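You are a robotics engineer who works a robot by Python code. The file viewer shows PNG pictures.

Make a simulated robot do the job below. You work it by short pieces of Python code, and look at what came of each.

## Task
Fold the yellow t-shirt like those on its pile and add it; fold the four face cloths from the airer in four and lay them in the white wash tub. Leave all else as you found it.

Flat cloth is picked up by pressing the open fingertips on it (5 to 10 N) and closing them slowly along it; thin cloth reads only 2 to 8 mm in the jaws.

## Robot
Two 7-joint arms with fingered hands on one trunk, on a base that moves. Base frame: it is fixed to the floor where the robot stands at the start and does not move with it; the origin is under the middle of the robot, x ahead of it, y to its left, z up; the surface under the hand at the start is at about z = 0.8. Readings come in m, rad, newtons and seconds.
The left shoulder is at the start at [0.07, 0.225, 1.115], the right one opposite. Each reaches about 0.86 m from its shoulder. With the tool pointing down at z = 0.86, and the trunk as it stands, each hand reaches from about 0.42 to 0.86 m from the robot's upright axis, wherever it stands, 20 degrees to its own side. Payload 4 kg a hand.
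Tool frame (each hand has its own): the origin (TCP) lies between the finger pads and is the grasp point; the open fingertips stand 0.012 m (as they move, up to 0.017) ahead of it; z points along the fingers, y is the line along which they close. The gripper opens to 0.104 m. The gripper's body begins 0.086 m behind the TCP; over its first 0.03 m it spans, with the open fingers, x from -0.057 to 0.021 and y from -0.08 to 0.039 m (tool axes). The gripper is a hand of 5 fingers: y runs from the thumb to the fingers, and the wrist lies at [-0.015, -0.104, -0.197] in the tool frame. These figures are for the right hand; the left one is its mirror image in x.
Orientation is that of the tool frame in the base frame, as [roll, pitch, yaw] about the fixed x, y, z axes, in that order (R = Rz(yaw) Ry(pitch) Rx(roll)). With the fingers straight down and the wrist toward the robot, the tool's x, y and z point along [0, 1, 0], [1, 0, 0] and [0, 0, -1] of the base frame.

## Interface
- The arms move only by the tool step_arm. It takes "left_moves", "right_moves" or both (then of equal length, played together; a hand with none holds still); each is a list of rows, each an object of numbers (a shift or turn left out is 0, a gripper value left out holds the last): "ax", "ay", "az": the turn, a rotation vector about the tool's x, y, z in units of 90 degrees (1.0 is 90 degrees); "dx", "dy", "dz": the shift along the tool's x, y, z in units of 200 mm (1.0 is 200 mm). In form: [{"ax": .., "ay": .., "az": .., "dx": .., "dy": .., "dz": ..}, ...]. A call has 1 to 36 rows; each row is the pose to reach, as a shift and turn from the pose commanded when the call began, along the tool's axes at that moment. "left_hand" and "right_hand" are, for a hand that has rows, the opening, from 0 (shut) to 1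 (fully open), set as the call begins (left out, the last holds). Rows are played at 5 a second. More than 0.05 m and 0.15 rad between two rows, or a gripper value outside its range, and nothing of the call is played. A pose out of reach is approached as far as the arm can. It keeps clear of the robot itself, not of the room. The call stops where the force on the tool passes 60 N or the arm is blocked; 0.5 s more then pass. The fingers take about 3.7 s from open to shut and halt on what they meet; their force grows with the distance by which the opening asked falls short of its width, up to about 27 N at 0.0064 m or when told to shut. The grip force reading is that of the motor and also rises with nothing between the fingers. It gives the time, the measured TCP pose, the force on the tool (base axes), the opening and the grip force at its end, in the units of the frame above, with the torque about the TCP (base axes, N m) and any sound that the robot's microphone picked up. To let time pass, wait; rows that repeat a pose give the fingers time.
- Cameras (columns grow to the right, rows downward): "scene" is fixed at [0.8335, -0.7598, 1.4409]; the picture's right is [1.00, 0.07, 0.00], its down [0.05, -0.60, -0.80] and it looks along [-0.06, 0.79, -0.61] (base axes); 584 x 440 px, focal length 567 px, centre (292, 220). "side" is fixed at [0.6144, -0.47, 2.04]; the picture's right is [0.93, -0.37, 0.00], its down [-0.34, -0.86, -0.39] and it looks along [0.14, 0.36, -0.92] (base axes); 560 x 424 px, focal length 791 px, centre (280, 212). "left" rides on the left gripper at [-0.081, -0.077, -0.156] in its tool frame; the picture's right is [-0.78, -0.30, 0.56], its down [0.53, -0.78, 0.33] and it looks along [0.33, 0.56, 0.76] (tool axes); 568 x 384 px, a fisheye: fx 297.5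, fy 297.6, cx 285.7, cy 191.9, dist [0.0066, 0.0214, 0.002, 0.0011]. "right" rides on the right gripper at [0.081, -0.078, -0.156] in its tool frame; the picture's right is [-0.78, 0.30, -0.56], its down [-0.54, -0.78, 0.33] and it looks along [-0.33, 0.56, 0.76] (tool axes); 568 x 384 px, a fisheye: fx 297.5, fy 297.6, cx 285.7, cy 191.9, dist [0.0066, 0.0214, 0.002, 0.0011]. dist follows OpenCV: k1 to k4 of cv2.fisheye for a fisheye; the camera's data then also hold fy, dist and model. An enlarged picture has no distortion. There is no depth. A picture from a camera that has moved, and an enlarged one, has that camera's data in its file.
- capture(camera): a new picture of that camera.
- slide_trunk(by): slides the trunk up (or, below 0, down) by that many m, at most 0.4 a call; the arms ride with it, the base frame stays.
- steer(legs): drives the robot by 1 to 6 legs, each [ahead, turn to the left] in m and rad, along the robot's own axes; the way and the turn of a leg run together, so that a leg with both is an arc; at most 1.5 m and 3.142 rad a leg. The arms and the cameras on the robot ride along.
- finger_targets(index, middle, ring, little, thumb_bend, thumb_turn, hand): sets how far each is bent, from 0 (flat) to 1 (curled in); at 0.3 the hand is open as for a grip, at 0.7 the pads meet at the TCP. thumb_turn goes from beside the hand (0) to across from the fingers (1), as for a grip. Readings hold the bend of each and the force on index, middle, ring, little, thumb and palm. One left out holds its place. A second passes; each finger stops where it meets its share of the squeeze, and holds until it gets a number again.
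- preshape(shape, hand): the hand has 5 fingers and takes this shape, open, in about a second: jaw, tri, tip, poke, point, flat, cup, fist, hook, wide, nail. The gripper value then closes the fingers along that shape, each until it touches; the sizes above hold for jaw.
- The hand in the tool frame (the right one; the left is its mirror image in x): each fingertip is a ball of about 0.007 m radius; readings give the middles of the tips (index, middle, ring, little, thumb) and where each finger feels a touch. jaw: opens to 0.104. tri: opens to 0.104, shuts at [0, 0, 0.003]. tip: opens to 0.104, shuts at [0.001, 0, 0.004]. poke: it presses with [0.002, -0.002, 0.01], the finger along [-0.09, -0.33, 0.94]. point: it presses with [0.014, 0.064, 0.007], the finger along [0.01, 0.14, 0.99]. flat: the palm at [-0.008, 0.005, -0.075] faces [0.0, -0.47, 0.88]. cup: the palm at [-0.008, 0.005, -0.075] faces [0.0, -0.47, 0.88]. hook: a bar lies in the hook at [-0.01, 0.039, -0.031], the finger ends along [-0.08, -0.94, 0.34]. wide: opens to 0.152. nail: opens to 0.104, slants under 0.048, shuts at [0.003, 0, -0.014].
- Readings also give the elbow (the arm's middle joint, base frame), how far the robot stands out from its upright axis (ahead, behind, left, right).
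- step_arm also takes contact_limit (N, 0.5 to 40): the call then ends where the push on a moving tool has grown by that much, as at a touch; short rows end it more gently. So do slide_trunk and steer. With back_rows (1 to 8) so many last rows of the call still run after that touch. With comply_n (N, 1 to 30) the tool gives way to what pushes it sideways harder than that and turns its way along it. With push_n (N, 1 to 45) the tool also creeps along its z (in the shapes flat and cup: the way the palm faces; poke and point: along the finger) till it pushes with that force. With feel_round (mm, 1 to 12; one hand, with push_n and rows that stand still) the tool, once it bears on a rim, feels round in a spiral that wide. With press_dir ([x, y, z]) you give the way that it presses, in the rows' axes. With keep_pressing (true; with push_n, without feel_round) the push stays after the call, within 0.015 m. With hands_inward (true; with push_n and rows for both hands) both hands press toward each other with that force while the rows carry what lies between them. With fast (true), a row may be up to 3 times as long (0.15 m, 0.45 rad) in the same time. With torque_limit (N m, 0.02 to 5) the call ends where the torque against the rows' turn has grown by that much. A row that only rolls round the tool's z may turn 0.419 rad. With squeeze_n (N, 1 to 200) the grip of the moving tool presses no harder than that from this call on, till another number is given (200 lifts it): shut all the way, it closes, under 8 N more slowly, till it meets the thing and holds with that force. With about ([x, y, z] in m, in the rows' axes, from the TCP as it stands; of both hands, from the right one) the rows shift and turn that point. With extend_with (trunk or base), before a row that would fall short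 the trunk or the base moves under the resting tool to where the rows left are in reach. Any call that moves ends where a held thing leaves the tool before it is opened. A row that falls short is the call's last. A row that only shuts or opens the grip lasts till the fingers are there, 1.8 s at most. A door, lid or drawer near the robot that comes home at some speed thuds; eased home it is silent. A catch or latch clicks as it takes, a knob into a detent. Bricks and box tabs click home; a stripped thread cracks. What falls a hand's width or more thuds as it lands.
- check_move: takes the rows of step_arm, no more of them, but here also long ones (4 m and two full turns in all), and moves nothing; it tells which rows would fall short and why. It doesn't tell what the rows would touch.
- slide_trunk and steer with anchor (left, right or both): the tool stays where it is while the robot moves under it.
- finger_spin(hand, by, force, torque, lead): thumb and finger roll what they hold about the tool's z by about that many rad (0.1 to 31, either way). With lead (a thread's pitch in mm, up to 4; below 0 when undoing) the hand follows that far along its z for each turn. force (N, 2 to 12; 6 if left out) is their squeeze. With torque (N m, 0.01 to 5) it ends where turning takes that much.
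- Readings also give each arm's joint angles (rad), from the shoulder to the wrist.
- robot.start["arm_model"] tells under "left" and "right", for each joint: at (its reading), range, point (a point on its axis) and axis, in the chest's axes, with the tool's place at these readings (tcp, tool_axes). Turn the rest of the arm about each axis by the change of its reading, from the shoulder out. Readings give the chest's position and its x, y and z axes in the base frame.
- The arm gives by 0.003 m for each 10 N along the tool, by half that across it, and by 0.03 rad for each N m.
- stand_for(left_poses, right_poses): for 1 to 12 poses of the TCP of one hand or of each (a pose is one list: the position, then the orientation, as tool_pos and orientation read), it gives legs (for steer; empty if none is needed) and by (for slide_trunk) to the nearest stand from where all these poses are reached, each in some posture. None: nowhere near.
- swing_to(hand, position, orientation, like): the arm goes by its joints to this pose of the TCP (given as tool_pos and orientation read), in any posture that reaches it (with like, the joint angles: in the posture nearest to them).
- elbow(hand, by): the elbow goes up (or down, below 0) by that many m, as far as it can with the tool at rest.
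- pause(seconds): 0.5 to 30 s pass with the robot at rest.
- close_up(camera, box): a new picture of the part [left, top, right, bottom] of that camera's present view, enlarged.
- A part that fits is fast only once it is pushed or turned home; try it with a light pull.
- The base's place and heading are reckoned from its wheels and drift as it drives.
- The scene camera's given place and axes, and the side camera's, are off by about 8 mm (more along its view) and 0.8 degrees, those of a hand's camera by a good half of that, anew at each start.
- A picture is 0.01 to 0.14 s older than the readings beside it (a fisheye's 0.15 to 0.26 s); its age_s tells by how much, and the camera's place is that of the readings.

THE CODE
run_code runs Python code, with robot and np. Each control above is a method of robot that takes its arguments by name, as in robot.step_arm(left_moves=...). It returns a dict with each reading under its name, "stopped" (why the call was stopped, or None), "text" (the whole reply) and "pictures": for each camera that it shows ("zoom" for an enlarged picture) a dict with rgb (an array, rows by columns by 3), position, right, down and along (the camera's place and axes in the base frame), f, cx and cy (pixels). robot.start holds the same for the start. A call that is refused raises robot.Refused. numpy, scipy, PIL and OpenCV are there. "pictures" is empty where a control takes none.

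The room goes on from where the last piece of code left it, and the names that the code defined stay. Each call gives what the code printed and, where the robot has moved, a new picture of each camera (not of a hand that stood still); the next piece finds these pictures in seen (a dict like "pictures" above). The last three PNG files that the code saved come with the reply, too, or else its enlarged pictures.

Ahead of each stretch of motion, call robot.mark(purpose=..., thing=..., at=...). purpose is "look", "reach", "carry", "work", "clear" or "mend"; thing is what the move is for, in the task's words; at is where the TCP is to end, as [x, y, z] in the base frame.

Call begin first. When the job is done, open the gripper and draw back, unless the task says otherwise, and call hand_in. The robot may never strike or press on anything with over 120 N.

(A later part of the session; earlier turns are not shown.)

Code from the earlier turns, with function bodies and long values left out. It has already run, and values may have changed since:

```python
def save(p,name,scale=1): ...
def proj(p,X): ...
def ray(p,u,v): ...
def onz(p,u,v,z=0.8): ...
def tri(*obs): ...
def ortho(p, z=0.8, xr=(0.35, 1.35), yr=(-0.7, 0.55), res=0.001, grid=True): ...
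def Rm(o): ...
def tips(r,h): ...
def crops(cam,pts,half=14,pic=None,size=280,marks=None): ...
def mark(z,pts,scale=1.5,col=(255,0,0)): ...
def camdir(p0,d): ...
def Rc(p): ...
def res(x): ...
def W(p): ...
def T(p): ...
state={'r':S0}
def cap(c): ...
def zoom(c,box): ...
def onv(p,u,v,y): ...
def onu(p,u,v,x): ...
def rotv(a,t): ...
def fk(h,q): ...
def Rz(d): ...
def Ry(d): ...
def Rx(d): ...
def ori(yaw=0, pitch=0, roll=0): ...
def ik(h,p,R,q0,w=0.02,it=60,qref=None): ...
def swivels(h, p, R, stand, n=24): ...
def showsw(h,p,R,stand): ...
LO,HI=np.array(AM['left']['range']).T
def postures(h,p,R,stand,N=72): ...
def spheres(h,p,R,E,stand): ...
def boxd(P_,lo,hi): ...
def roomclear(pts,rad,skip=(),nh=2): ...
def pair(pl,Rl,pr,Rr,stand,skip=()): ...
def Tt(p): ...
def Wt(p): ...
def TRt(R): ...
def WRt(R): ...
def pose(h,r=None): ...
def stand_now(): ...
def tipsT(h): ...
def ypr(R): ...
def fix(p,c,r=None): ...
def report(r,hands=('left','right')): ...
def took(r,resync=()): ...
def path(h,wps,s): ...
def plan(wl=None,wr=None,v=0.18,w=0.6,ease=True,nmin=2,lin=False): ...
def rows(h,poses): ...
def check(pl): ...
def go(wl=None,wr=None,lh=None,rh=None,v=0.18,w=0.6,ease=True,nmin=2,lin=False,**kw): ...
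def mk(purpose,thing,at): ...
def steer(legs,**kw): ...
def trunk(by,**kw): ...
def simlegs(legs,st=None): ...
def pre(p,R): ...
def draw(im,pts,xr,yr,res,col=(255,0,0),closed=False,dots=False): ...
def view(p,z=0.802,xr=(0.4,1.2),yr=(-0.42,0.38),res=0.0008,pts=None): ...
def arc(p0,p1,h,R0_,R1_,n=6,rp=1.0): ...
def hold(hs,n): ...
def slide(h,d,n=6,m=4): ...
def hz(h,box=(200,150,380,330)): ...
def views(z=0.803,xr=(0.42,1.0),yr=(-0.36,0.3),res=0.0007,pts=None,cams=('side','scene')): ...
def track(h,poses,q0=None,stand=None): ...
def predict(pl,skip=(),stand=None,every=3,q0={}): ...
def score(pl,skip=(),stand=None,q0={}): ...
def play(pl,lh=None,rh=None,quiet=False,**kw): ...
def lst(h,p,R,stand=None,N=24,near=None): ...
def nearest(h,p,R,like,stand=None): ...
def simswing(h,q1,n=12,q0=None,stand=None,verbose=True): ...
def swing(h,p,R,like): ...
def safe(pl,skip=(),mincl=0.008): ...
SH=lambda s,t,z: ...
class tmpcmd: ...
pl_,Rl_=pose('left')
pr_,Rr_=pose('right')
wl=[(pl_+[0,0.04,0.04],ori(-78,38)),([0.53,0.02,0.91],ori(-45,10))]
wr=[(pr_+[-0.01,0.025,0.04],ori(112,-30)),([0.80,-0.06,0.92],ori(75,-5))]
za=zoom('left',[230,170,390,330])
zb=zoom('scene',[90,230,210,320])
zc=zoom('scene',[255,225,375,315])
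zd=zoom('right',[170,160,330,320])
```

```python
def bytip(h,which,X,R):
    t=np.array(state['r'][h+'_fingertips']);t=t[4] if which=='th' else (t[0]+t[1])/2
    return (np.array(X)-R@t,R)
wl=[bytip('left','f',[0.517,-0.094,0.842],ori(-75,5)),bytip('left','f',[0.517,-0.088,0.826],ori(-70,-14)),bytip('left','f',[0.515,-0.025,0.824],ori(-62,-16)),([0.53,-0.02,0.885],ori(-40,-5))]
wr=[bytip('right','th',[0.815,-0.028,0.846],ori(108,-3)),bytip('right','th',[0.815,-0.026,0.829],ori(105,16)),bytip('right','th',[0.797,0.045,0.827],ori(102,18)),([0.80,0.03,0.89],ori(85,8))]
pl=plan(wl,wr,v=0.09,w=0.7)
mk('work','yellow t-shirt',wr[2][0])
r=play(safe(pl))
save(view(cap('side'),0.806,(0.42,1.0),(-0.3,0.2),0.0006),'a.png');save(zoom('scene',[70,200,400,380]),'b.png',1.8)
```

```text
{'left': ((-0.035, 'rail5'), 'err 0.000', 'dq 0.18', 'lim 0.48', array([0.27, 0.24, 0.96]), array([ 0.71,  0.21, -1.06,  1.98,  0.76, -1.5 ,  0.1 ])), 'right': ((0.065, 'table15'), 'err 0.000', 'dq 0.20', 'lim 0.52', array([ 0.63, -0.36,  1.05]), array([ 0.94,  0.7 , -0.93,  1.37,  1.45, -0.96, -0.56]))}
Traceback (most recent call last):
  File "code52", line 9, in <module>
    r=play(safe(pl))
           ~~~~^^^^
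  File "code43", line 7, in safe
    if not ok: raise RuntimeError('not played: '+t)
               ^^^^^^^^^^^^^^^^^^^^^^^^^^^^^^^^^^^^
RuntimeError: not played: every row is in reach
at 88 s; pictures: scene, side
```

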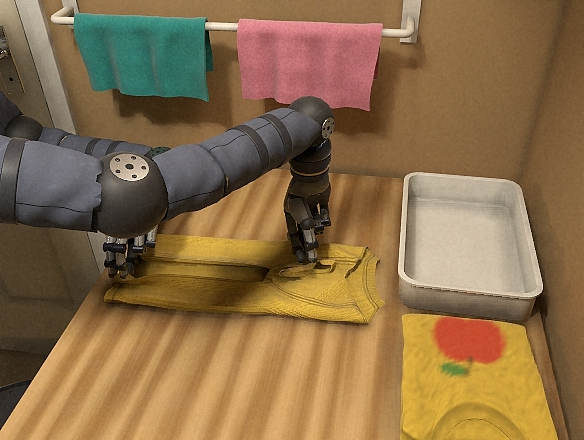

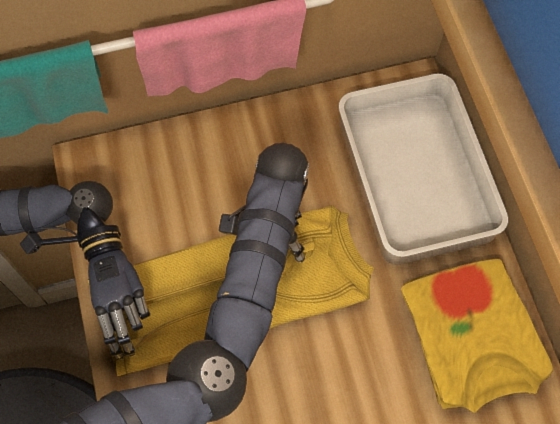

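```python
for ys,ro in[((-60,-45,-35,-20),0),((-55,-35,-20,-5),0),((-60,-40,-30,-10),15)]:
    wl=[bytip('left','f',[0.517,-0.094,0.842],ori(ys[0],8,ro/2)),bytip('left','f',[0.517,-0.09,0.826],ori(ys[1],-12,ro)),bytip('left','f',[0.515,-0.027,0.824],ori(ys[2],-14,ro)),([0.53,-0.04,0.885],ori(ys[3],-3))]
    print(ys,ro,score(plan(wl,None,v=0.09,w=0.7)))
```

```text
(-60, -45, -35, -20) 0 {'left': ((0.02, 'rail5'), 'err 0.000', 'dq 0.22', 'lim 0.38', array([0.26, 0.19, 0.93]), array([ 0.56,  0.1 , -1.04,  2.05,  0.4 , -1.62,  0.38]))}
(-55, -35, -20, -5) 0 {'left': ((0.034, 'rail7'), 'err 0.000', 'dq 0.24', 'lim 0.27', array([0.25, 0.16, 0.91]), array([ 0.49,  0.03, -1.05,  2.06,  0.18, -1.74,  0.56]))}
(-60, -40, -30, -10) 15 {'left': ((0.035, 'rail7'), 'err 0.000', 'dq 0.22', 'lim 0.26', array([0.24, 0.14, 0.9 ]), array([ 0.41, -0.02, -0.96,  2.06,  0.16, -1.73,  0.37]))}
at 88 s; pictures: none, as the robot has not moved
```

```python
ys,ro=(-60,-40,-30,-10),8
wl=[bytip('left','f',[0.517,-0.094,0.843],ori(ys[0],8,ro/2)),bytip('left','f',[0.517,-0.091,0.827],ori(ys[1],-12,ro)),bytip('left','f',[0.515,-0.027,0.825],ori(ys[2],-15,ro)),([0.53,-0.04,0.885],ori(ys[3],-3))]
r=play(safe(plan(wl,wr,v=0.09,w=0.7)))
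save(view(cap('side'),0.806,(0.42,1.0),(-0.3,0.2),0.0006),'a.png');save(zoom('scene',[70,200,400,380]),'b.png',1.8)
```

```text
{'left': ((0.032, 'rail7'), 'err 0.000', 'dq 0.22', 'lim 0.28', array([0.25, 0.16, 0.91]), array([ 0.47,  0.03, -1.01,  2.06,  0.21, -1.71,  0.45])), 'right': ((0.065, 'table15'), 'err 0.000', 'dq 0.20', 'lim 0.52', array([ 0.63, -0.36,  1.05]), array([ 0.94,  0.7 , -0.93,  1.37,  1.45, -0.96, -0.56]))}
t 92.5 stopped: None stand [ 0.163 -0.147 31.247  1.2  ]
  left [ 0.5297 -0.04    0.8855] ypr [-10.   -3.1   0.2] F [-0.8  1.1 -1. ] w 0.0302 gf 0.1 ff [0.1, 0.0, 0.0, 0.0, 0.0, 0.0] elbow [0.259 0.183 0.925] q [ 0.56  0.08 -1.08  2.06  0.28 -1.69  0.55]
  right [0.8001 0.0296 0.8898] ypr [84.9  8.   0.2] F [ 0.1  0.6 -2.3] w 0.03 gf 0.1 ff [0.0, 0.0, 0.0, 0.1, 0.1, 0.0] elbow [ 0.632 -0.36   1.056] q [ 0.95  0.7  -0.94  1.37  1.46 -0.95 -0.55]
  extra {"left joints allow a turn about the tool's z of": [3.84, -0.524], "right joints allow a turn about the tool's z of": [3.491, -1.222]}
at 92 s; pictures: scene, right, left, side, a.png, b.png
```

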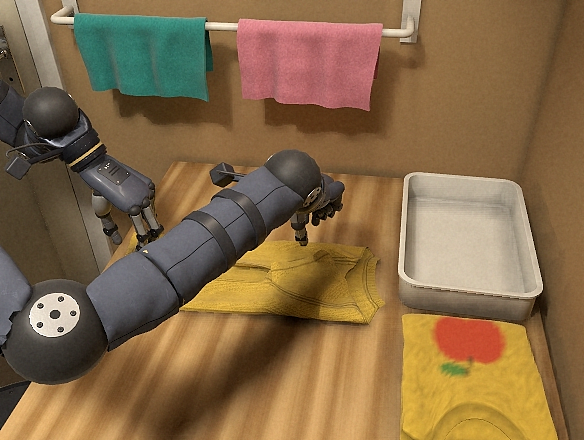

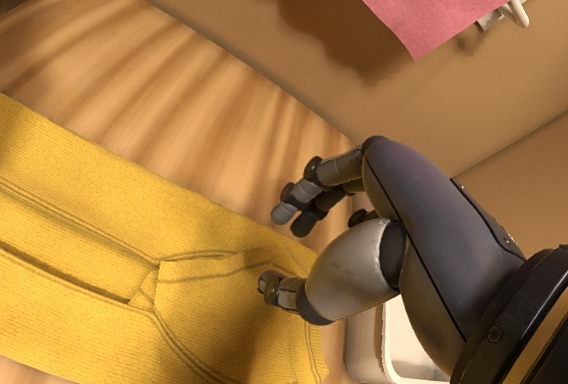

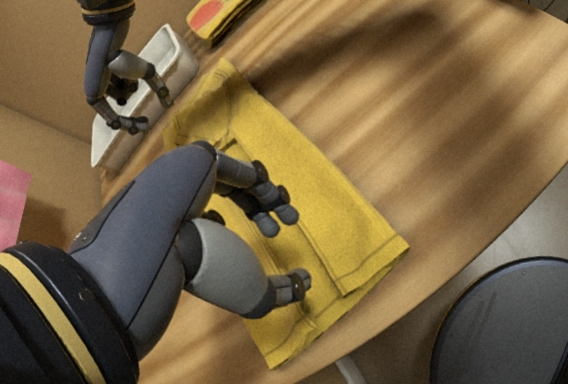

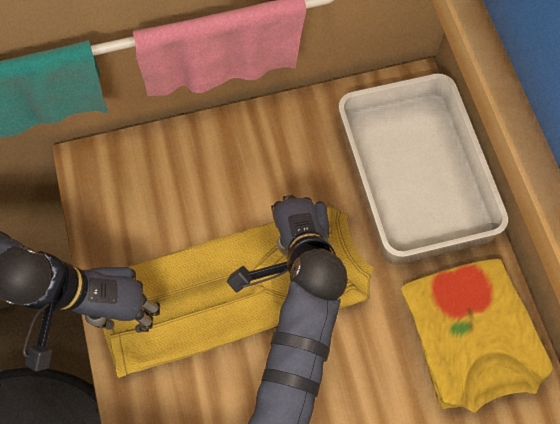

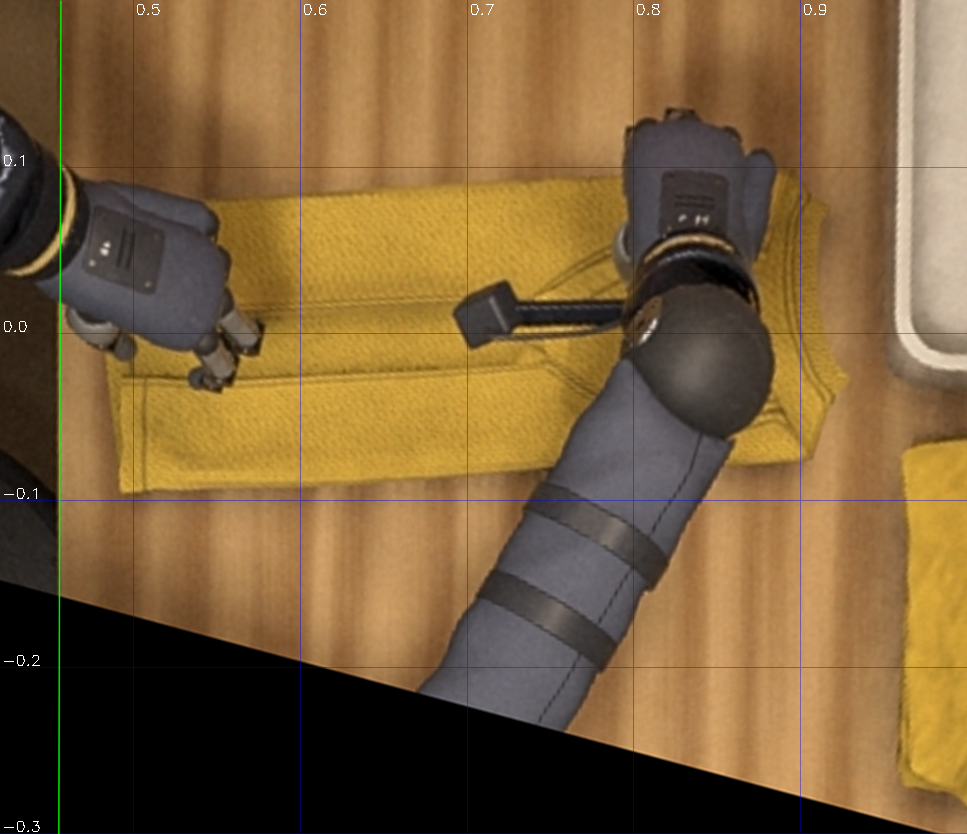

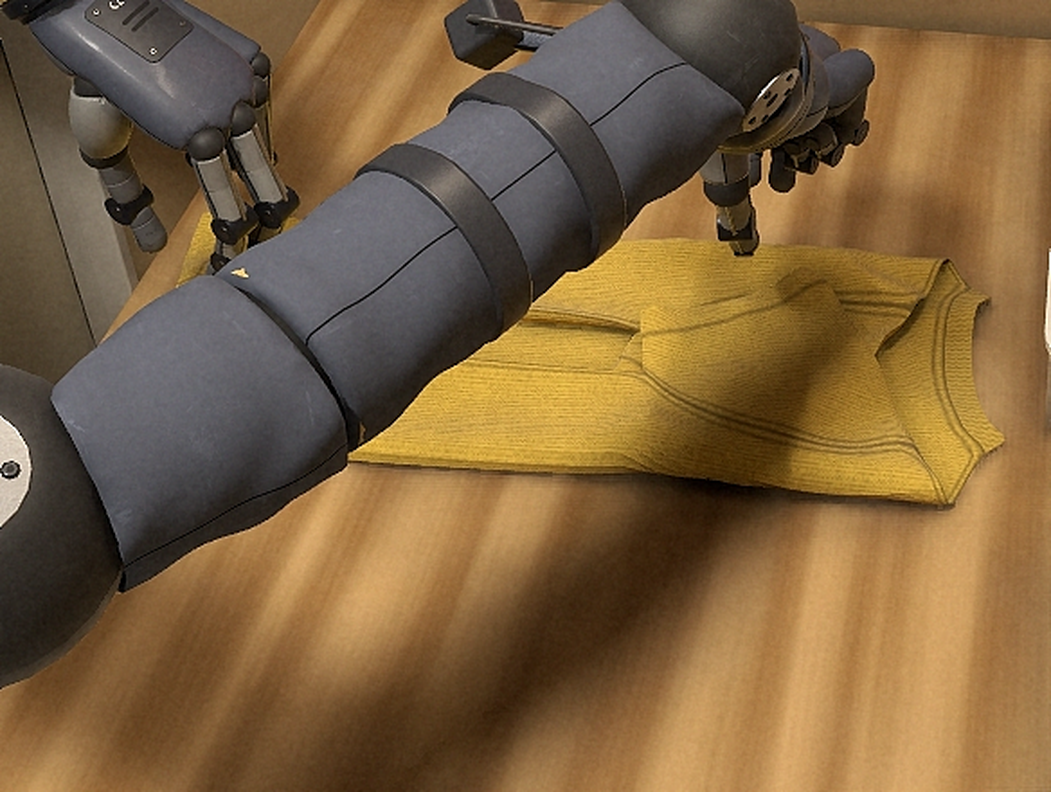

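```python
def to_now(p,R,st):
    s=stand_now();Q_=Rz(s[2]-st[2]);return (Q_@(np.array(p)-[st[0],st[1],st[3]])+[s[0],s[1],s[3]],Q_@R)
def hypo(st,wl,wr,skip=(),show=True):
    # check waypoints as if standing at st
    kw={}
    for h,w in(('left',wl),('right',wr)):
        if w: kw[h+'_moves']=rows(h,[to_now(p,R,st) for p,R in w])
    print(robot.check_move(**kw)['text'].split('\n')[0][:500])
    if show:
        for h,w in(('left',wl),('right',wr)):
            if not w: continue
            s=stand_now();Q_=Rz(st[2]-s[2]);p0,Rr=pose(h);start=(Q_@(p0-[s[0],s[1],s[3]])+[st[0],st[1],st[3]],Q_@Rr)
            with tmpcmd({h:start}): pl=plan(w if h=='left' else None,w if h=='right' else None,v=0.2,lin=True,ease=False)
            o=track(h,pl[h],None,st);cl=[roomclear(*spheres(h,*pl[h][i],o[i][3],st),skip) for i in range(len(o))]
            print('  ',h,'min clear',min(cl),'at',pl[h][cl.index(min(cl))][0].round(2),'err %.3f'%max(a[1] for a in o))
            for p,R in w:
                i=int(np.argmin([np.linalg.norm(a[0]-p)+0.1*np.abs(a[1]-R).sum() for a in pl[h]]));print('     ',np.round(p,2),'E',o[i][3].round(2),o[i][0].round(2),cl[i])
wl=[([0.86,0.072,0.86],ori(-28)),([0.868,0.072,0.815],ori(-28)),([0.69,0.062,0.95],ori(-26,28)),([0.53,0.052,0.84],ori(-22,48))]
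wr=[([0.87,-0.052,0.86],ori(36)),([0.876,-0.052,0.815],ori(36)),([0.70,-0.062,0.95],ori(34,28)),([0.54,-0.072,0.84],ori(30,48))]
for st in[(0.2,-0.135,8,1.2),(0.22,-0.13,8,1.25)]:
    print(st);hypo(st,wl,wr)
```

```text
(0.2, -0.135, 8, 1.2)
every row is in reach
   left min clear (-0.055, 'rail4') at [0.72 0.06 0.93] err 0.000
      [0.86 0.07 0.86] E [0.48 0.22 1.01] [ 0.88  0.3  -0.69  1.15  0.82 -1.12 -0.18] (-0.011, 'rail5')
      [0.87 0.07 0.82] E [0.48 0.21 1.  ] [ 0.87  0.27 -0.7   1.04  0.82 -1.03 -0.25] (0.0, 'rail5')
      [0.69 0.06 0.95] E [0.29 0.31 0.95] [ 0.24  0.7  -0.41  2.22  0.62 -0.88  0.2 ] (-0.052, 'rail4')
      [0.53 0.05 0.84] E [0.05 0.25 0.97] [-0.69  0.58 -0.23  2.21  0.17  0.11  0.1 ] (-0.0, 'handle5')
   right min clear (0.031, 'scoop5') at [ 0.77 -0.06  0.9 ] err 0.000
      [ 0.87 -0.05  0.86] E [ 0.59 -0.36  1.05] [ 1.05  0.21 -1.16  1.08  0.79 -0.95  0.34] (0.045, 'tub15')
      [ 0.88 -0.05  0.82] E [ 0.59 -0.36  1.05] [ 1.05  0.21 -1.16  1.08  0.79 -0.95  0.34] (0.045, 'tub15')
      [ 0.7  -0.06  0.95] E [ 0.52 -0.47  0.99] [ 0.74  0.54 -1.13  2.17  0.06 -1.16  0.95] (0.037, 'counter5')
      [ 0.54 -0.07  0.84] E [ 0.35 -0.5   0.91] [ 0.08  0.57 -1.38  2.12 -1.29 -1.02  1.51] (0.051, 'table14')
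(0.22, -0.13, 8, 1.25)
every row is in reach
   left min clear (-0.055, 'rail4') at [0.72 0.06 0.92] err 0.000
      [0.86 0.07 0.86] E [0.48 0.23 1.04] [ 0.78  0.34 -0.74  1.24  0.79 -1.05 -0.12] (-0.024, 'rail5')
      [0.87 0.07 0.82] E [0.48 0.22 1.04] [ 0.79  0.3  -0.75  1.1   0.81 -0.97 -0.21] (-0.012, 'rail5')
      [0.69 0.06 0.95] E [0.28 0.32 1.  ] [ 0.13  0.72 -0.46  2.18  0.53 -0.75  0.22] (-0.055, 'rail5')
      [0.53 0.05 0.84] E [0.07 0.24 1.02] [-0.7   0.53 -0.27  2.05  0.08  0.26  0.12] (-0.016, 'handle5')
   right min clear (0.031, 'tub15') at [ 0.88 -0.05  0.82] err 0.000
      [ 0.87 -0.05  0.86] E [ 0.6  -0.37  1.07] [ 0.97  0.24 -1.15  1.16  0.71 -0.93  0.39] (0.06, 'tub15')
      [ 0.88 -0.05  0.82] E [ 0.59 -0.35  1.06] [ 0.94  0.2  -1.17  1.03  0.71 -0.83  0.35] (0.031, 'tub15')
      [ 0.7  -0.06  0.95] E [ 0.5  -0.48  1.  ] [ 0.53  0.55 -1.12  2.17 -0.14 -1.08  0.95] (0.063, 'counter5')
      [ 0.54 -0.07  0.84] E [ 0.32 -0.49  0.96] [-0.1   0.53 -1.26  1.97 -1.51 -0.91  1.68] (0.051, 'table14')
at 92 s; pictures: scene, side
```

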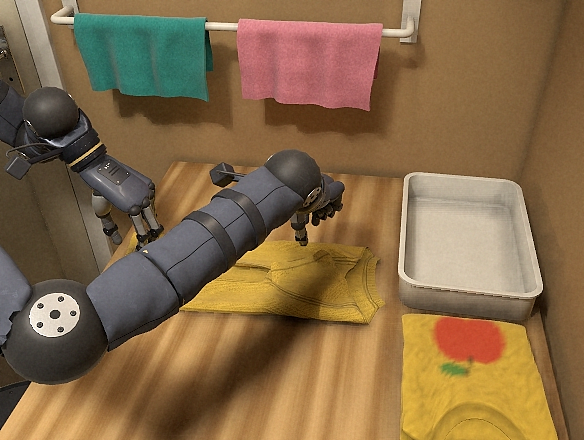

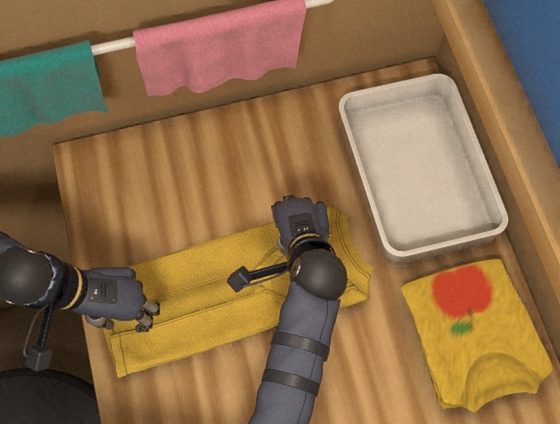

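```python
def hypo2(st,h,w,qstart=None,skip=()):
    s=stand_now();Q_=Rz(st[2]-s[2]);p0,Rr=pose(h);start=(Q_@(p0-[s[0],s[1],s[3]])+[st[0],st[1],st[3]],Q_@Rr)
    with tmpcmd({h:start}): pl=plan(w if h=='left' else None,w if h=='right' else None,v=0.2,lin=True,ease=False)
    o=track(h,pl[h],qstart,st);cl=[roomclear(*spheres(h,*pl[h][i],o[i][3],st),skip) for i in range(len(o))]
    print('  ',h,'min clear',min(cl),'at',pl[h][cl.index(min(cl))][0].round(2),'err %.3f'%max(a[1] for a in o),'lim %.2f'%min(np.minimum(a[0]-LO,HI-a[0]).min() for a in o))
    for p,R in w:
        i=int(np.argmin([np.linalg.norm(a[0]-p)+0.1*np.abs(a[1]-R).sum() for a in pl[h]]));print('     ',np.round(p,2),'E',o[i][3].round(2),o[i][0].round(2),cl[i])
wl=[([0.868,0.072,0.815],ori(2)),([0.69,0.062,0.93],ori(6,28)),([0.53,0.052,0.84],ori(8,48))]
wr=[([0.876,-0.052,0.815],ori(60)),([0.70,-0.062,0.93],ori(55,22,-12)),([0.54,-0.072,0.84],ori(45,40,-15))]
q,E,m=postures('left',*pose('left'),stand_now(),72);k=(q[:,5]<0)&(m>0.08);ql=q[k][np.abs(E[k][:,1]-0.07).argmin()];print(ql.round(2))
for st in[(0.2,-0.135,18,1.2),(0.2,-0.135,10,1.2)]:
    print(st);hypo(st,wl,wr,show=False);hypo2(st,'left',wl);hypo2(st,'left',wl,ql);hypo2(st,'right',wr)
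```

```text
[ 0.23 -0.16 -0.82  2.06 -0.02 -1.75  0.12]
(0.2, -0.135, 18, 1.2)
every row is in reach
   left min clear (-0.006, 'rail4') at [0.7  0.06 0.92] err 0.000 lim 0.26
      [0.87 0.07 0.82] E [0.46 0.16 1.01] [ 0.91 -0.02 -0.79  0.92  0.35 -1.03  0.39] (0.043, 'rail5')
      [0.69 0.06 0.93] E [0.3  0.24 0.92] [ 0.44  0.35 -0.82  2.09 -0.15 -1.26  0.77] (-0.006, 'rail4')
      [0.53 0.05 0.84] E [0.08 0.24 0.92] [-0.3   0.57 -0.9   2.17 -1.39 -0.85  1.53] (0.027, 'handle4')
   left min clear (0.044, 'tub15') at [0.86 0.07 0.82] err 0.000 lim 0.22
      [0.87 0.07 0.82] E [0.45 0.11 0.99] [ 0.8  -0.19 -0.38  0.92  0.05 -1.07  0.15] (0.044, 'tub15')
      [0.69 0.06 0.93] E [0.27 0.11 0.88] [ 0.17  0.   -0.48  2.09 -0.22 -1.17  0.28] (0.102, 'rail4')
      [0.53 0.05 0.84] E [ 0.01 -0.01  0.95] [-0.76 -0.12 -0.27  2.18 -0.95  0.03  0.67] (0.055, 'table14')
   right min clear (0.026, 'scoop5') at [ 0.77 -0.06  0.89] err 0.000 lim 0.14
      [ 0.88 -0.05  0.82] E [ 0.62 -0.39  1.04] [ 0.96  0.52 -1.09  1.26  1.11 -0.87 -0.15] (0.047, 'tub15')
      [ 0.7  -0.06  0.93] E [ 0.55 -0.5   1.02] [ 0.66  0.81 -1.    2.23  0.32 -0.98  0.56] (0.029, 'scoop5')
      [ 0.54 -0.07  0.84] E [ 0.37 -0.52  0.94] [-0.15  0.69 -1.08  2.29 -1.08 -0.82  1.05] (0.067, 'table14')
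(0.2, -0.135, 10, 1.2)
every row is in reach
   left min clear (-0.02, 'rail4') at [0.67 0.06 0.92] err 0.000 lim 0.18
      [0.87 0.07 0.82] E [0.46 0.19 0.98] [ 0.8   0.18 -0.72  1.17  0.33 -1.12  0.47] (0.019, 'rail5')
      [0.69 0.06 0.93] E [0.32 0.26 0.92] [ 0.34  0.48 -0.72  2.21 -0.17 -1.3   0.83] (-0.019, 'rail4')
      [0.53 0.05 0.84] E [0.1  0.26 0.94] [-0.4   0.63 -0.85  2.21 -1.46 -0.96  1.61] (0.003, 'handle4')
   left min clear (0.048, 'tub15') at [0.86 0.07 0.82] err 0.000 lim 0.12
      [0.87 0.07 0.82] E [0.45 0.12 0.95] [ 0.67 -0.04 -0.29  1.17  0.05 -1.17  0.17] (0.048, 'tub15')
      [0.69 0.06 0.93] E [0.27 0.12 0.87] [ 0.08  0.07 -0.37  2.21 -0.23 -1.2   0.31] (0.095, 'rail4')
      [0.53 0.05 0.84] E [ 0.02 -0.03  0.98] [-0.86 -0.28 -0.12  2.21 -1.01  0.16  0.72] (0.055, 'table14')
   right min clear (0.031, 'scoop5') at [ 0.77 -0.06  0.89] err 0.000 lim 0.22
      [ 0.88 -0.05  0.82] E [ 0.6  -0.37  1.05] [ 1.04  0.29 -1.1   0.98  1.22 -0.89 -0.38] (0.039, 'tub15')
      [ 0.7  -0.06  0.93] E [ 0.53 -0.49  1.01] [ 0.75  0.64 -1.08  2.12  0.38 -0.97  0.46] (0.038, 'scoop5')
      [ 0.54 -0.07  0.84] E [ 0.33 -0.52  0.92] [-0.07  0.61 -1.11  2.24 -0.94 -0.72  0.91] (0.067, 'table14')
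at 92 s; pictures: scene, side
```

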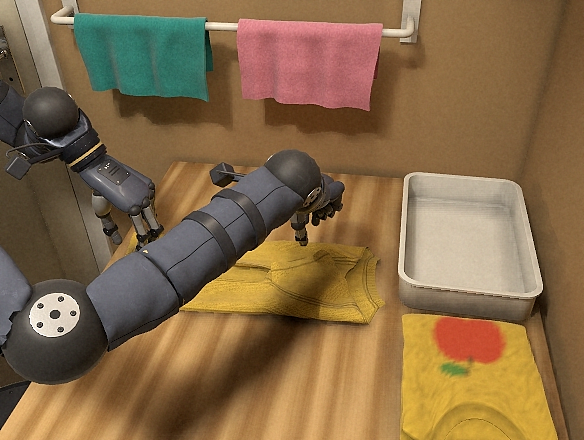

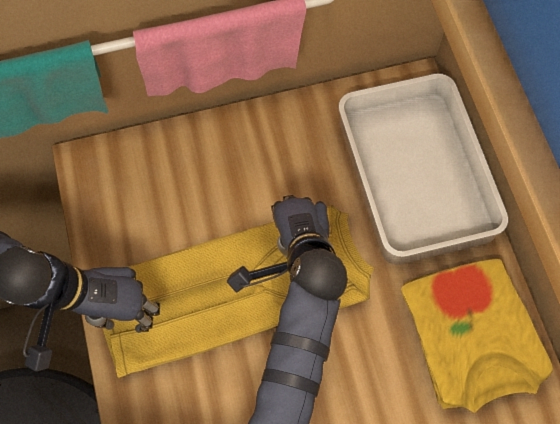

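```python
legs=[[0.04,-0.26]];print(simlegs(legs))
mk('reach','yellow t-shirt',[0.876,-0.049,0.815])
r=steer(legs)
gl=np.array([0.866,0.076,0.824]);gr=np.array([0.876,-0.049,0.824]);RL=ori(-8,1,-5);RR=ori(36,1,6)
q1,E1=nearest('left',gl+[0,0,0.05],RL,[0.8,-0.19,-0.3,0.92,0.05,-1.07,0.0]);print(q1.round(2),E1.round(2));print(simswing('left',q1,n=6))
check({'left':[(gl+[0,0,0.03],RL),(gl,RL)],'right':[(gr+[0,0,0.03],RR),(gr,RR)]})
save(view(cap('right'),0.808,(0.6,1.2),(-0.3,0.3),0.0006),'a.png');save(view(cap('side'),0.808,(0.6,1.2),(-0.3,0.3),0.0006),'b.png')
```

```text
[ 0.2   -0.131 16.35 ]
t 93.9 stopped: None stand [ 0.199 -0.13  16.626  1.2  ]
  left [ 0.5808 -0.1204  0.886 ] ypr [-24.6  -3.1   0.2] F [ 0.7  2.2 -0.6] w 0.0302 gf 0.1 ff [0.1, 0.0, 0.0, 0.1, 0.0, 0.0] elbow [0.376 0.164 0.925] q [ 0.56  0.07 -1.08  2.06  0.28 -1.69  0.55]
  right [ 0.8597 -0.1195  0.8903] ypr [70.2  8.   0.2] F [ 0.4  0.9 -2.5] w 0.03 gf 0.0 ff [0.0, 0.0, 0.0, 0.0, 0.0, 0.0] elbow [ 0.599 -0.456  1.056] q [ 0.95  0.7  -0.94  1.36  1.46 -0.95 -0.55]
[ 0.84 -0.15 -0.25  1.02  0.24 -1.22 -0.1 ] [0.46 0.13 1.  ]
0.0 [ 0.581 -0.12   0.886] cam [ 0.48 -0.17  1.05] E [0.38 0.16 0.93] (0.055, 'rail4')
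0.17 [ 0.655 -0.092  0.893] cam [ 0.56 -0.15  1.05] E [0.39 0.16 0.94] (0.059, 'rail5')
0.33 [ 0.719 -0.057  0.899] cam [ 0.62 -0.12  1.05] E [0.41 0.15 0.95] (0.061, 'rail5')
0.5 [ 0.772 -0.018  0.902] cam [ 0.68 -0.08  1.06] E [0.42 0.15 0.96] (0.064, 'rail5')
0.67 [0.814 0.02  0.9  ] cam [ 0.72 -0.04  1.05] E [0.44 0.14 0.97] (0.069, 'rail5')
0.83 [0.845 0.053 0.891] cam [ 0.75 -0.01  1.05] E [0.45 0.13 0.98] (0.068, 'tub17')
1.0 [0.866 0.076 0.874] cam [0.78 0.02 1.04] E [0.46 0.13 1.  ] (0.041, 'tub17')
(0.041, 'tub17')
2 rows: every row is in reach
left fingertips at the last pose, as now bent (base frame): [[0.889, -0.035, 0.821], [0.893, -0.018, 0.82], [0.869, 0.01, 0.877], [0.871, 0.021, 0.883], [0.847, -0.015, 0.821]]
right fingertips at the last pose, as now bent (base frame): [[0.879, -0.127, 0.821], [0.889, -0.142, 0.819], [0.874, -0.176, 0.876], [0.878, -0.188, 0.88], [0.845, -0.157, 0.82]]
at 94 s; pictures: scene, right, left, side, a.png, b.png
```

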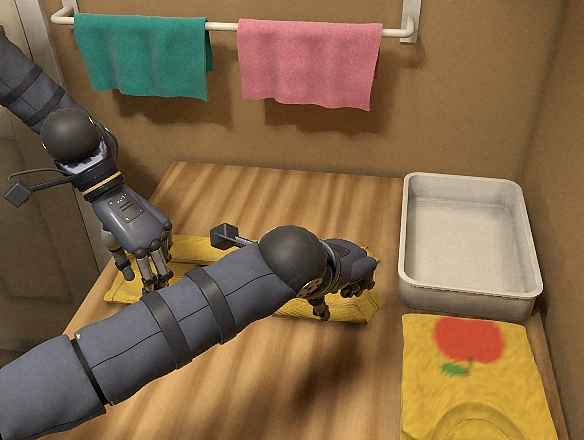

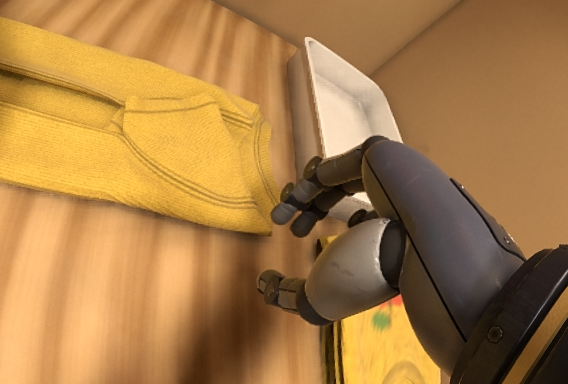

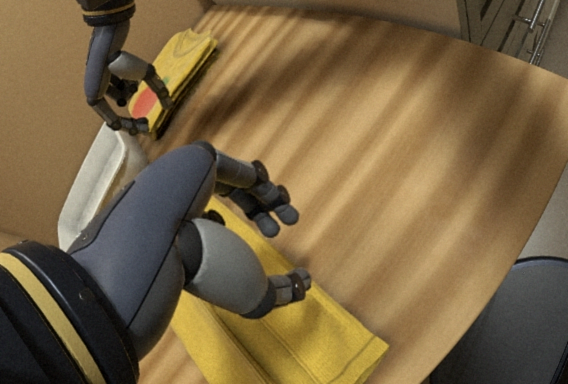

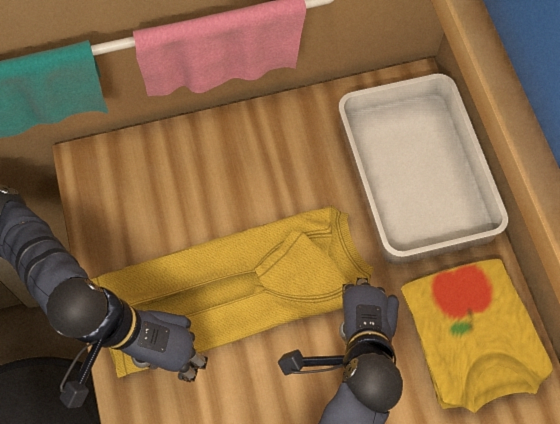

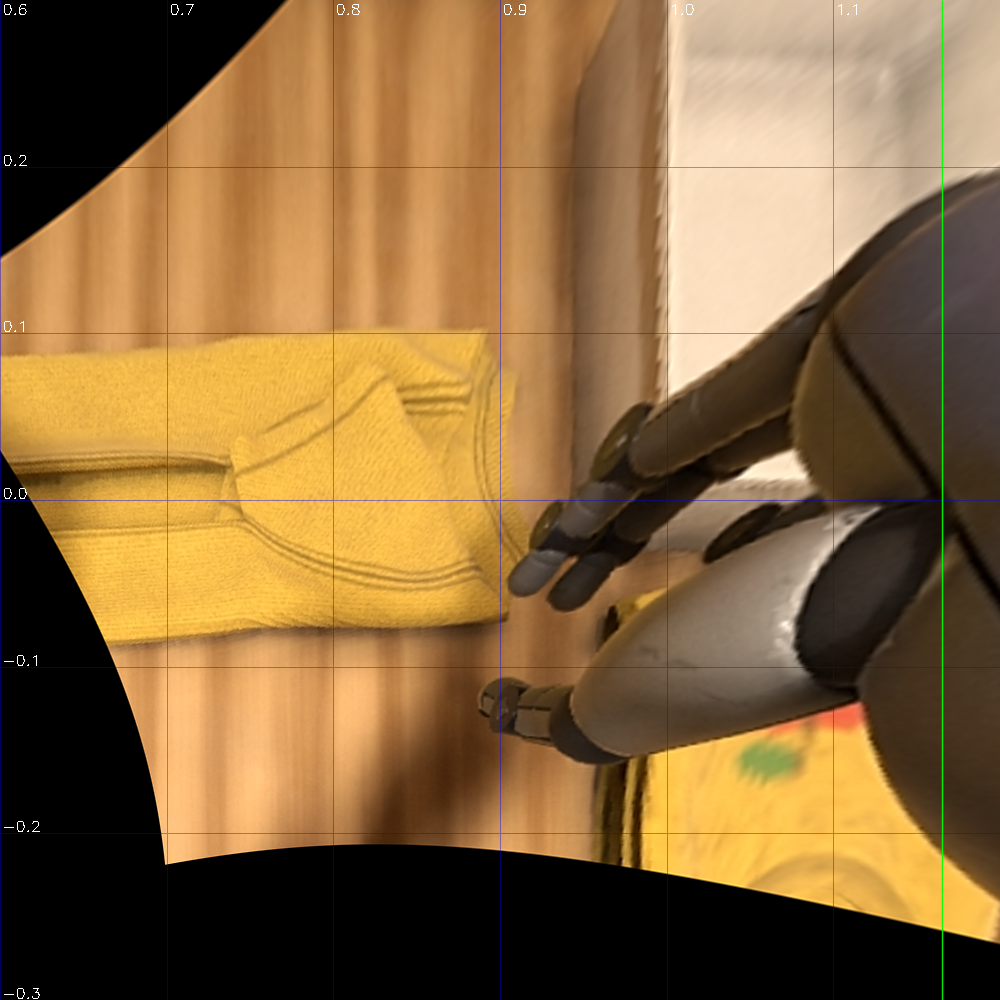

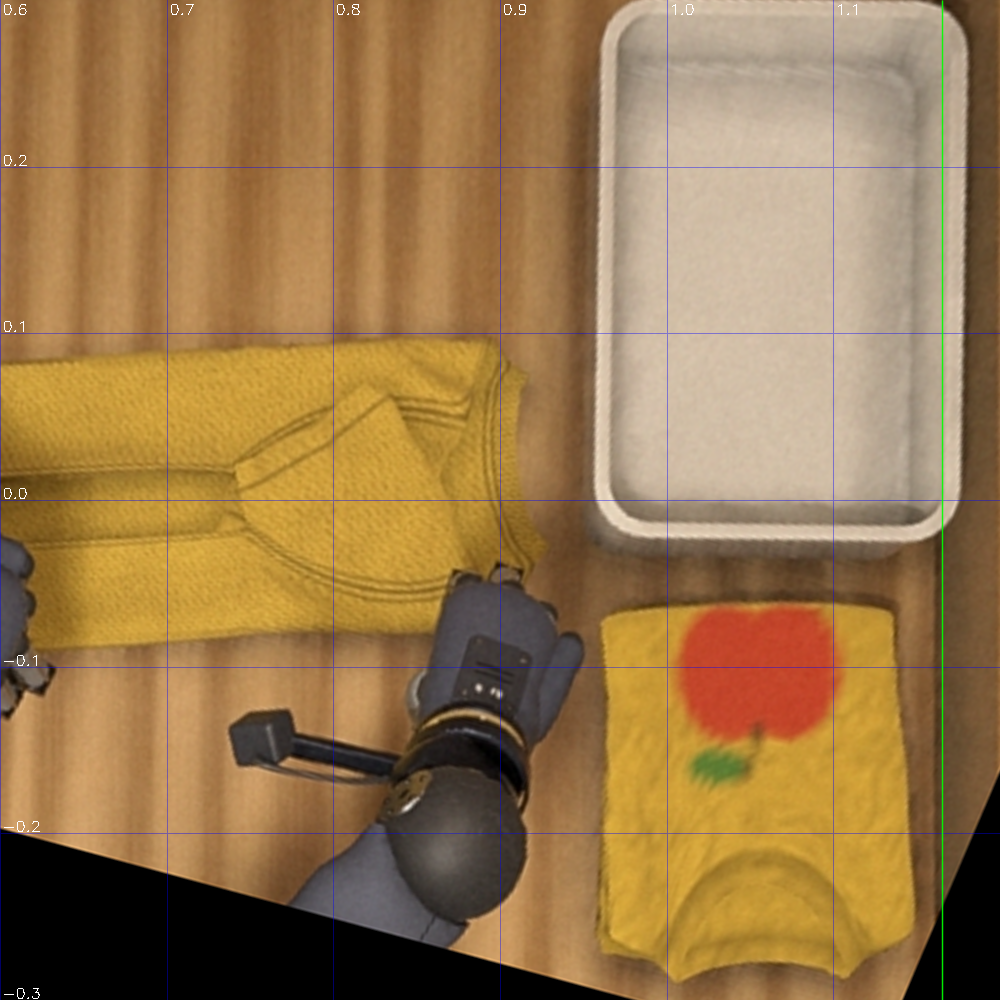

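```python
r=swing('left',gl+[0,0,0.05],RL,q1)
pl=plan([(gl+[0,0,0.025],RL),(gl,RL)],[(gr+[-0.003,-0.012,0.03],ori(42,2,5)),(gr,RR)],v=0.12)
r=play(safe(pl),lh=0.385,rh=0.385,quiet=True)
mk('work','yellow t-shirt',gr-[0,0,0.008])
r=play(hold(['left','right'],7),push_n=7)
save(hz('left'),'a.png',1.2);save(hz('right'),'b.png',1.2)
```

```text
t 96.2 stopped: None stand [ 0.2   -0.131 16.638  1.2  ]
  left [0.8661 0.0762 0.8741] ypr [-8.  1. -5.] F [-0.8  2.2 -2.8] w 0.0302 gf 0.0 ff [0.0, 0.0, 0.0, 0.0, 0.0, 0.1] elbow [0.462 0.168 1.006] q [ 0.89 -0.01 -0.52  1.03  0.46 -1.16  0.06]
{'left': ((0.039, 'rail5'), 'err 0.000', 'dq 0.04', 'lim 0.38', array([0.46, 0.16, 1.  ]), array([ 0.85, -0.03, -0.53,  0.93,  0.45, -1.03,  0.02])), 'right': ((0.032, 'tub15'), 'err 0.000', 'dq 0.23', 'lim 0.86', array([ 0.61, -0.38,  1.03]), array([ 0.95,  0.46, -1.07,  1.24,  0.86, -0.9 ,  0.38]))}
t 99.9 stopped: None stand [ 0.198 -0.131 16.638  1.201]
  left [0.8658 0.0744 0.8148] ypr [-8.   1.  -4.9] F [1.3 2.9 5.9] w 0.0401 gf 0.0 ff [0.0, 0.0, 0.0, 0.0, 0.0, 0.1] elbow [0.456 0.157 0.996] q [ 0.85 -0.04 -0.53  0.89  0.45 -1.    0.01]
  right [ 0.8748 -0.0476  0.8148] ypr [36.3  0.9  5.8] F [0.8 0.5 8.4] w 0.04 gf 0.1 ff [0.0, 0.0, 0.0, 0.0, 0.0, 0.1] elbow [ 0.607 -0.373  1.025] q [ 0.93  0.44 -1.04  1.21  0.84 -0.89  0.36]
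  extra {'left_mean force': [1.42, 2.25, 3.18], 'right_mean force': [0.01, 0.94, 3.46], "left joints allow a turn about the tool's z of": [0.698, -1.047], "right joints allow a turn about the tool's z of": [1.745, -1.047]}
at 100 s; pictures: scene, right, left, side, a.png, b.png
```

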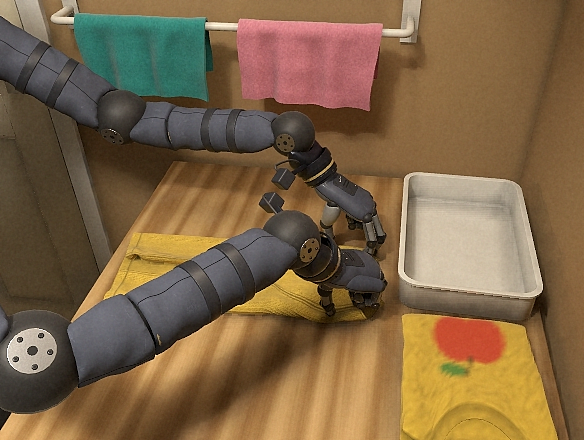

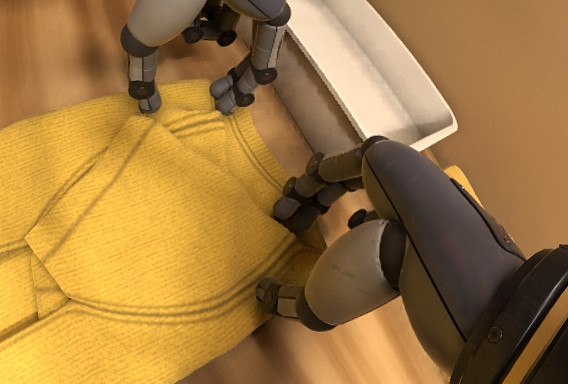

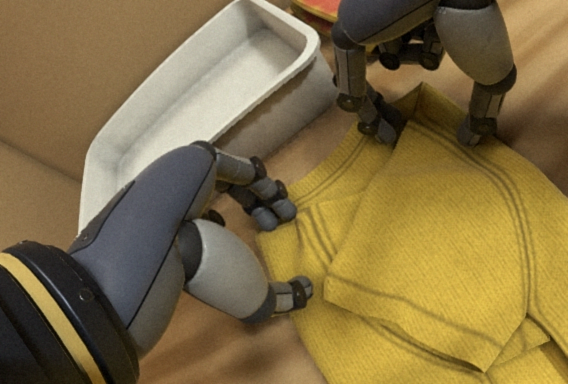

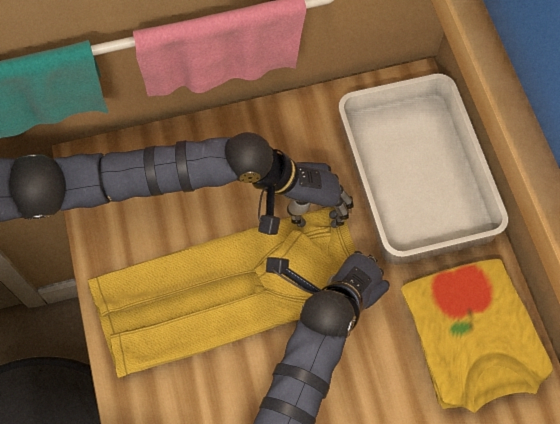

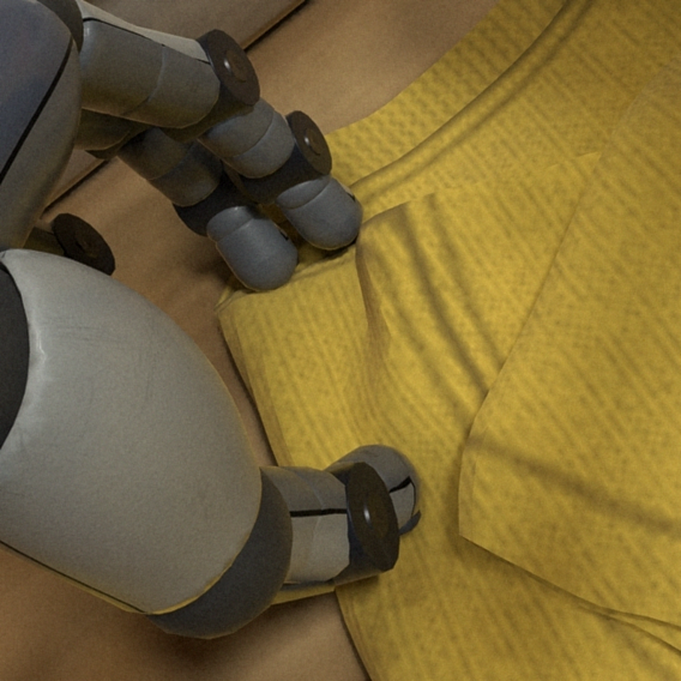

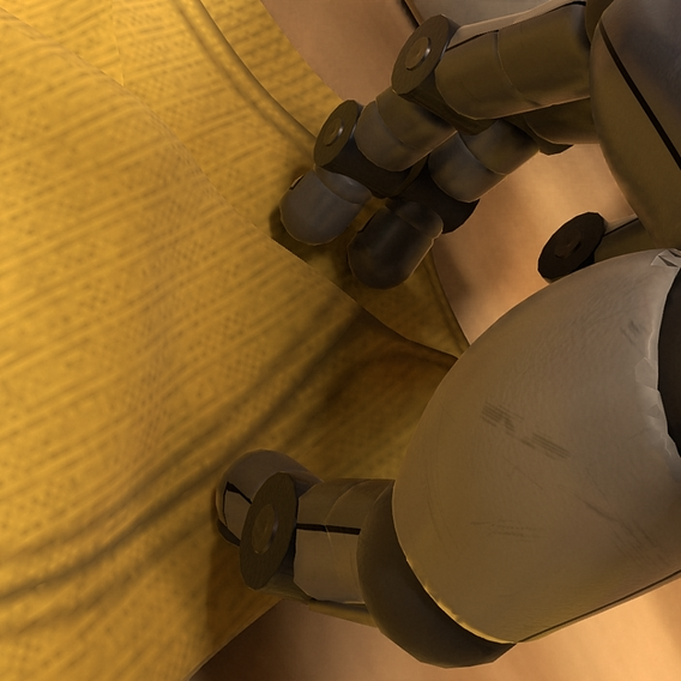

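```python
yl=pose('left')[1][:,1]*[1,1,0];yr=pose('right')[1][:,1]*[1,1,0]
r=play({'left':slide('left',-0.012*yl,6,4),'right':slide('right',-0.012*yr,6,4)},lh=0,rh=0,push_n=7)
save(hz('left'),'a.png',1.2);save(hz('right'),'b.png',1.2)
pl_,Rl_=pose('left');pr_,Rr_=pose('right')
for yl1,yr1 in[(8,36),(14,42)]:
    aL=arc(pl_,[0.538,0.057,0.838],0.085,Rl_,ori(yl1,48,0));aR=arc(pr_,[0.55,-0.066,0.838],0.085,Rr_,ori(yr1,46,0))
    pl=plan(aL,aR,v=0.15);print(score(pl));check(pl)
```

```text
t 102.4 stopped: None stand [ 0.198 -0.131 16.633  1.2  ]
  left [0.854  0.0754 0.8151] ypr [-8.   1.3 -5. ] F [2.1 1.4 6.5] w 0.0 gf 27.2 ff [0.0, 0.0, 0.0, 0.1, 0.0, 0.0] elbow [0.446 0.163 0.984] q [ 0.8  -0.01 -0.53  0.98  0.44 -1.04  0.04]
  right [ 0.8642 -0.0533  0.815 ] ypr [36.4  1.1  6. ] F [-2.5 -0.5  6.5] w 0.0 gf 27.0 ff [0.0, 0.1, 0.0, 0.0, 0.1, 0.1] elbow [ 0.603 -0.386  1.022] q [ 0.9   0.47 -1.04  1.27  0.83 -0.9   0.39]
  extra {'left_mean force': [2.4, 1.41, 7.38], 'right_mean force': [-1.83, 0.08, 6.57], "left joints allow a turn about the tool's z of": [0.698, -1.047], "right joints allow a turn about the tool's z of": [1.92, -1.222]}
{'left': ((0.033, 'rail5'), 'err 0.000', 'dq 0.28', 'lim 0.17', array([ 0.02, -0.01,  0.95]), array([-0.74, -0.15, -0.24,  2.16, -1.21,  0.04,  0.94])), 'right': ((0.02, 'scoop5'), 'err 0.000', 'dq 0.28', 'lim 0.12', array([ 0.37, -0.51,  0.93]), array([-0.1 ,  0.66, -1.14,  2.19, -1.27, -0.89,  1.51]))}
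15 rows: every row is in reach
left fingertips at the last pose, as now bent (base frame): [[0.546, -0.01, 0.837], [0.547, 0.007, 0.837], [0.491, 0.021, 0.872], [0.487, 0.032, 0.876], [0.535, -0.003, 0.826]]
right fingertips at the last pose, as now bent (base frame): [[0.54, -0.119, 0.835], [0.549, -0.132, 0.836], [0.51, -0.174, 0.875], [0.511, -0.186, 0.877], [0.538, -0.13, 0.827]]
{'left': ((0.034, 'rail5'), 'err 0.000', 'dq 0.35', 'lim 0.18', array([0.02, 0.09, 0.92]), array([-0.61,  0.13, -0.51,  2.14, -1.63, -0.46,  1.47])), 'right': ((0.02, 'scoop5'), 'err 0.000', 'dq 0.30', 'lim 0.13', array([ 0.34, -0.52,  0.94]), array([-0.2 ,  0.68, -0.98,  2.2 , -1.26, -0.67,  1.5 ]))}
15 rows: every row is in reach
left fingertips at the last pose, as now bent (base frame): [[0.547, -0.01, 0.837], [0.546, 0.007, 0.837], [0.489, 0.016, 0.872], [0.483, 0.026, 0.876], [0.536, -0.003, 0.826]]
right fingertips at the last pose, as now bent (base frame): [[0.539, -0.119, 0.835], [0.549, -0.131, 0.836], [0.515, -0.177, 0.875], [0.518, -0.189, 0.877], [0.538, -0.131, 0.827]]
at 103 s; pictures: scene, right, left, side, a.png, b.png
```

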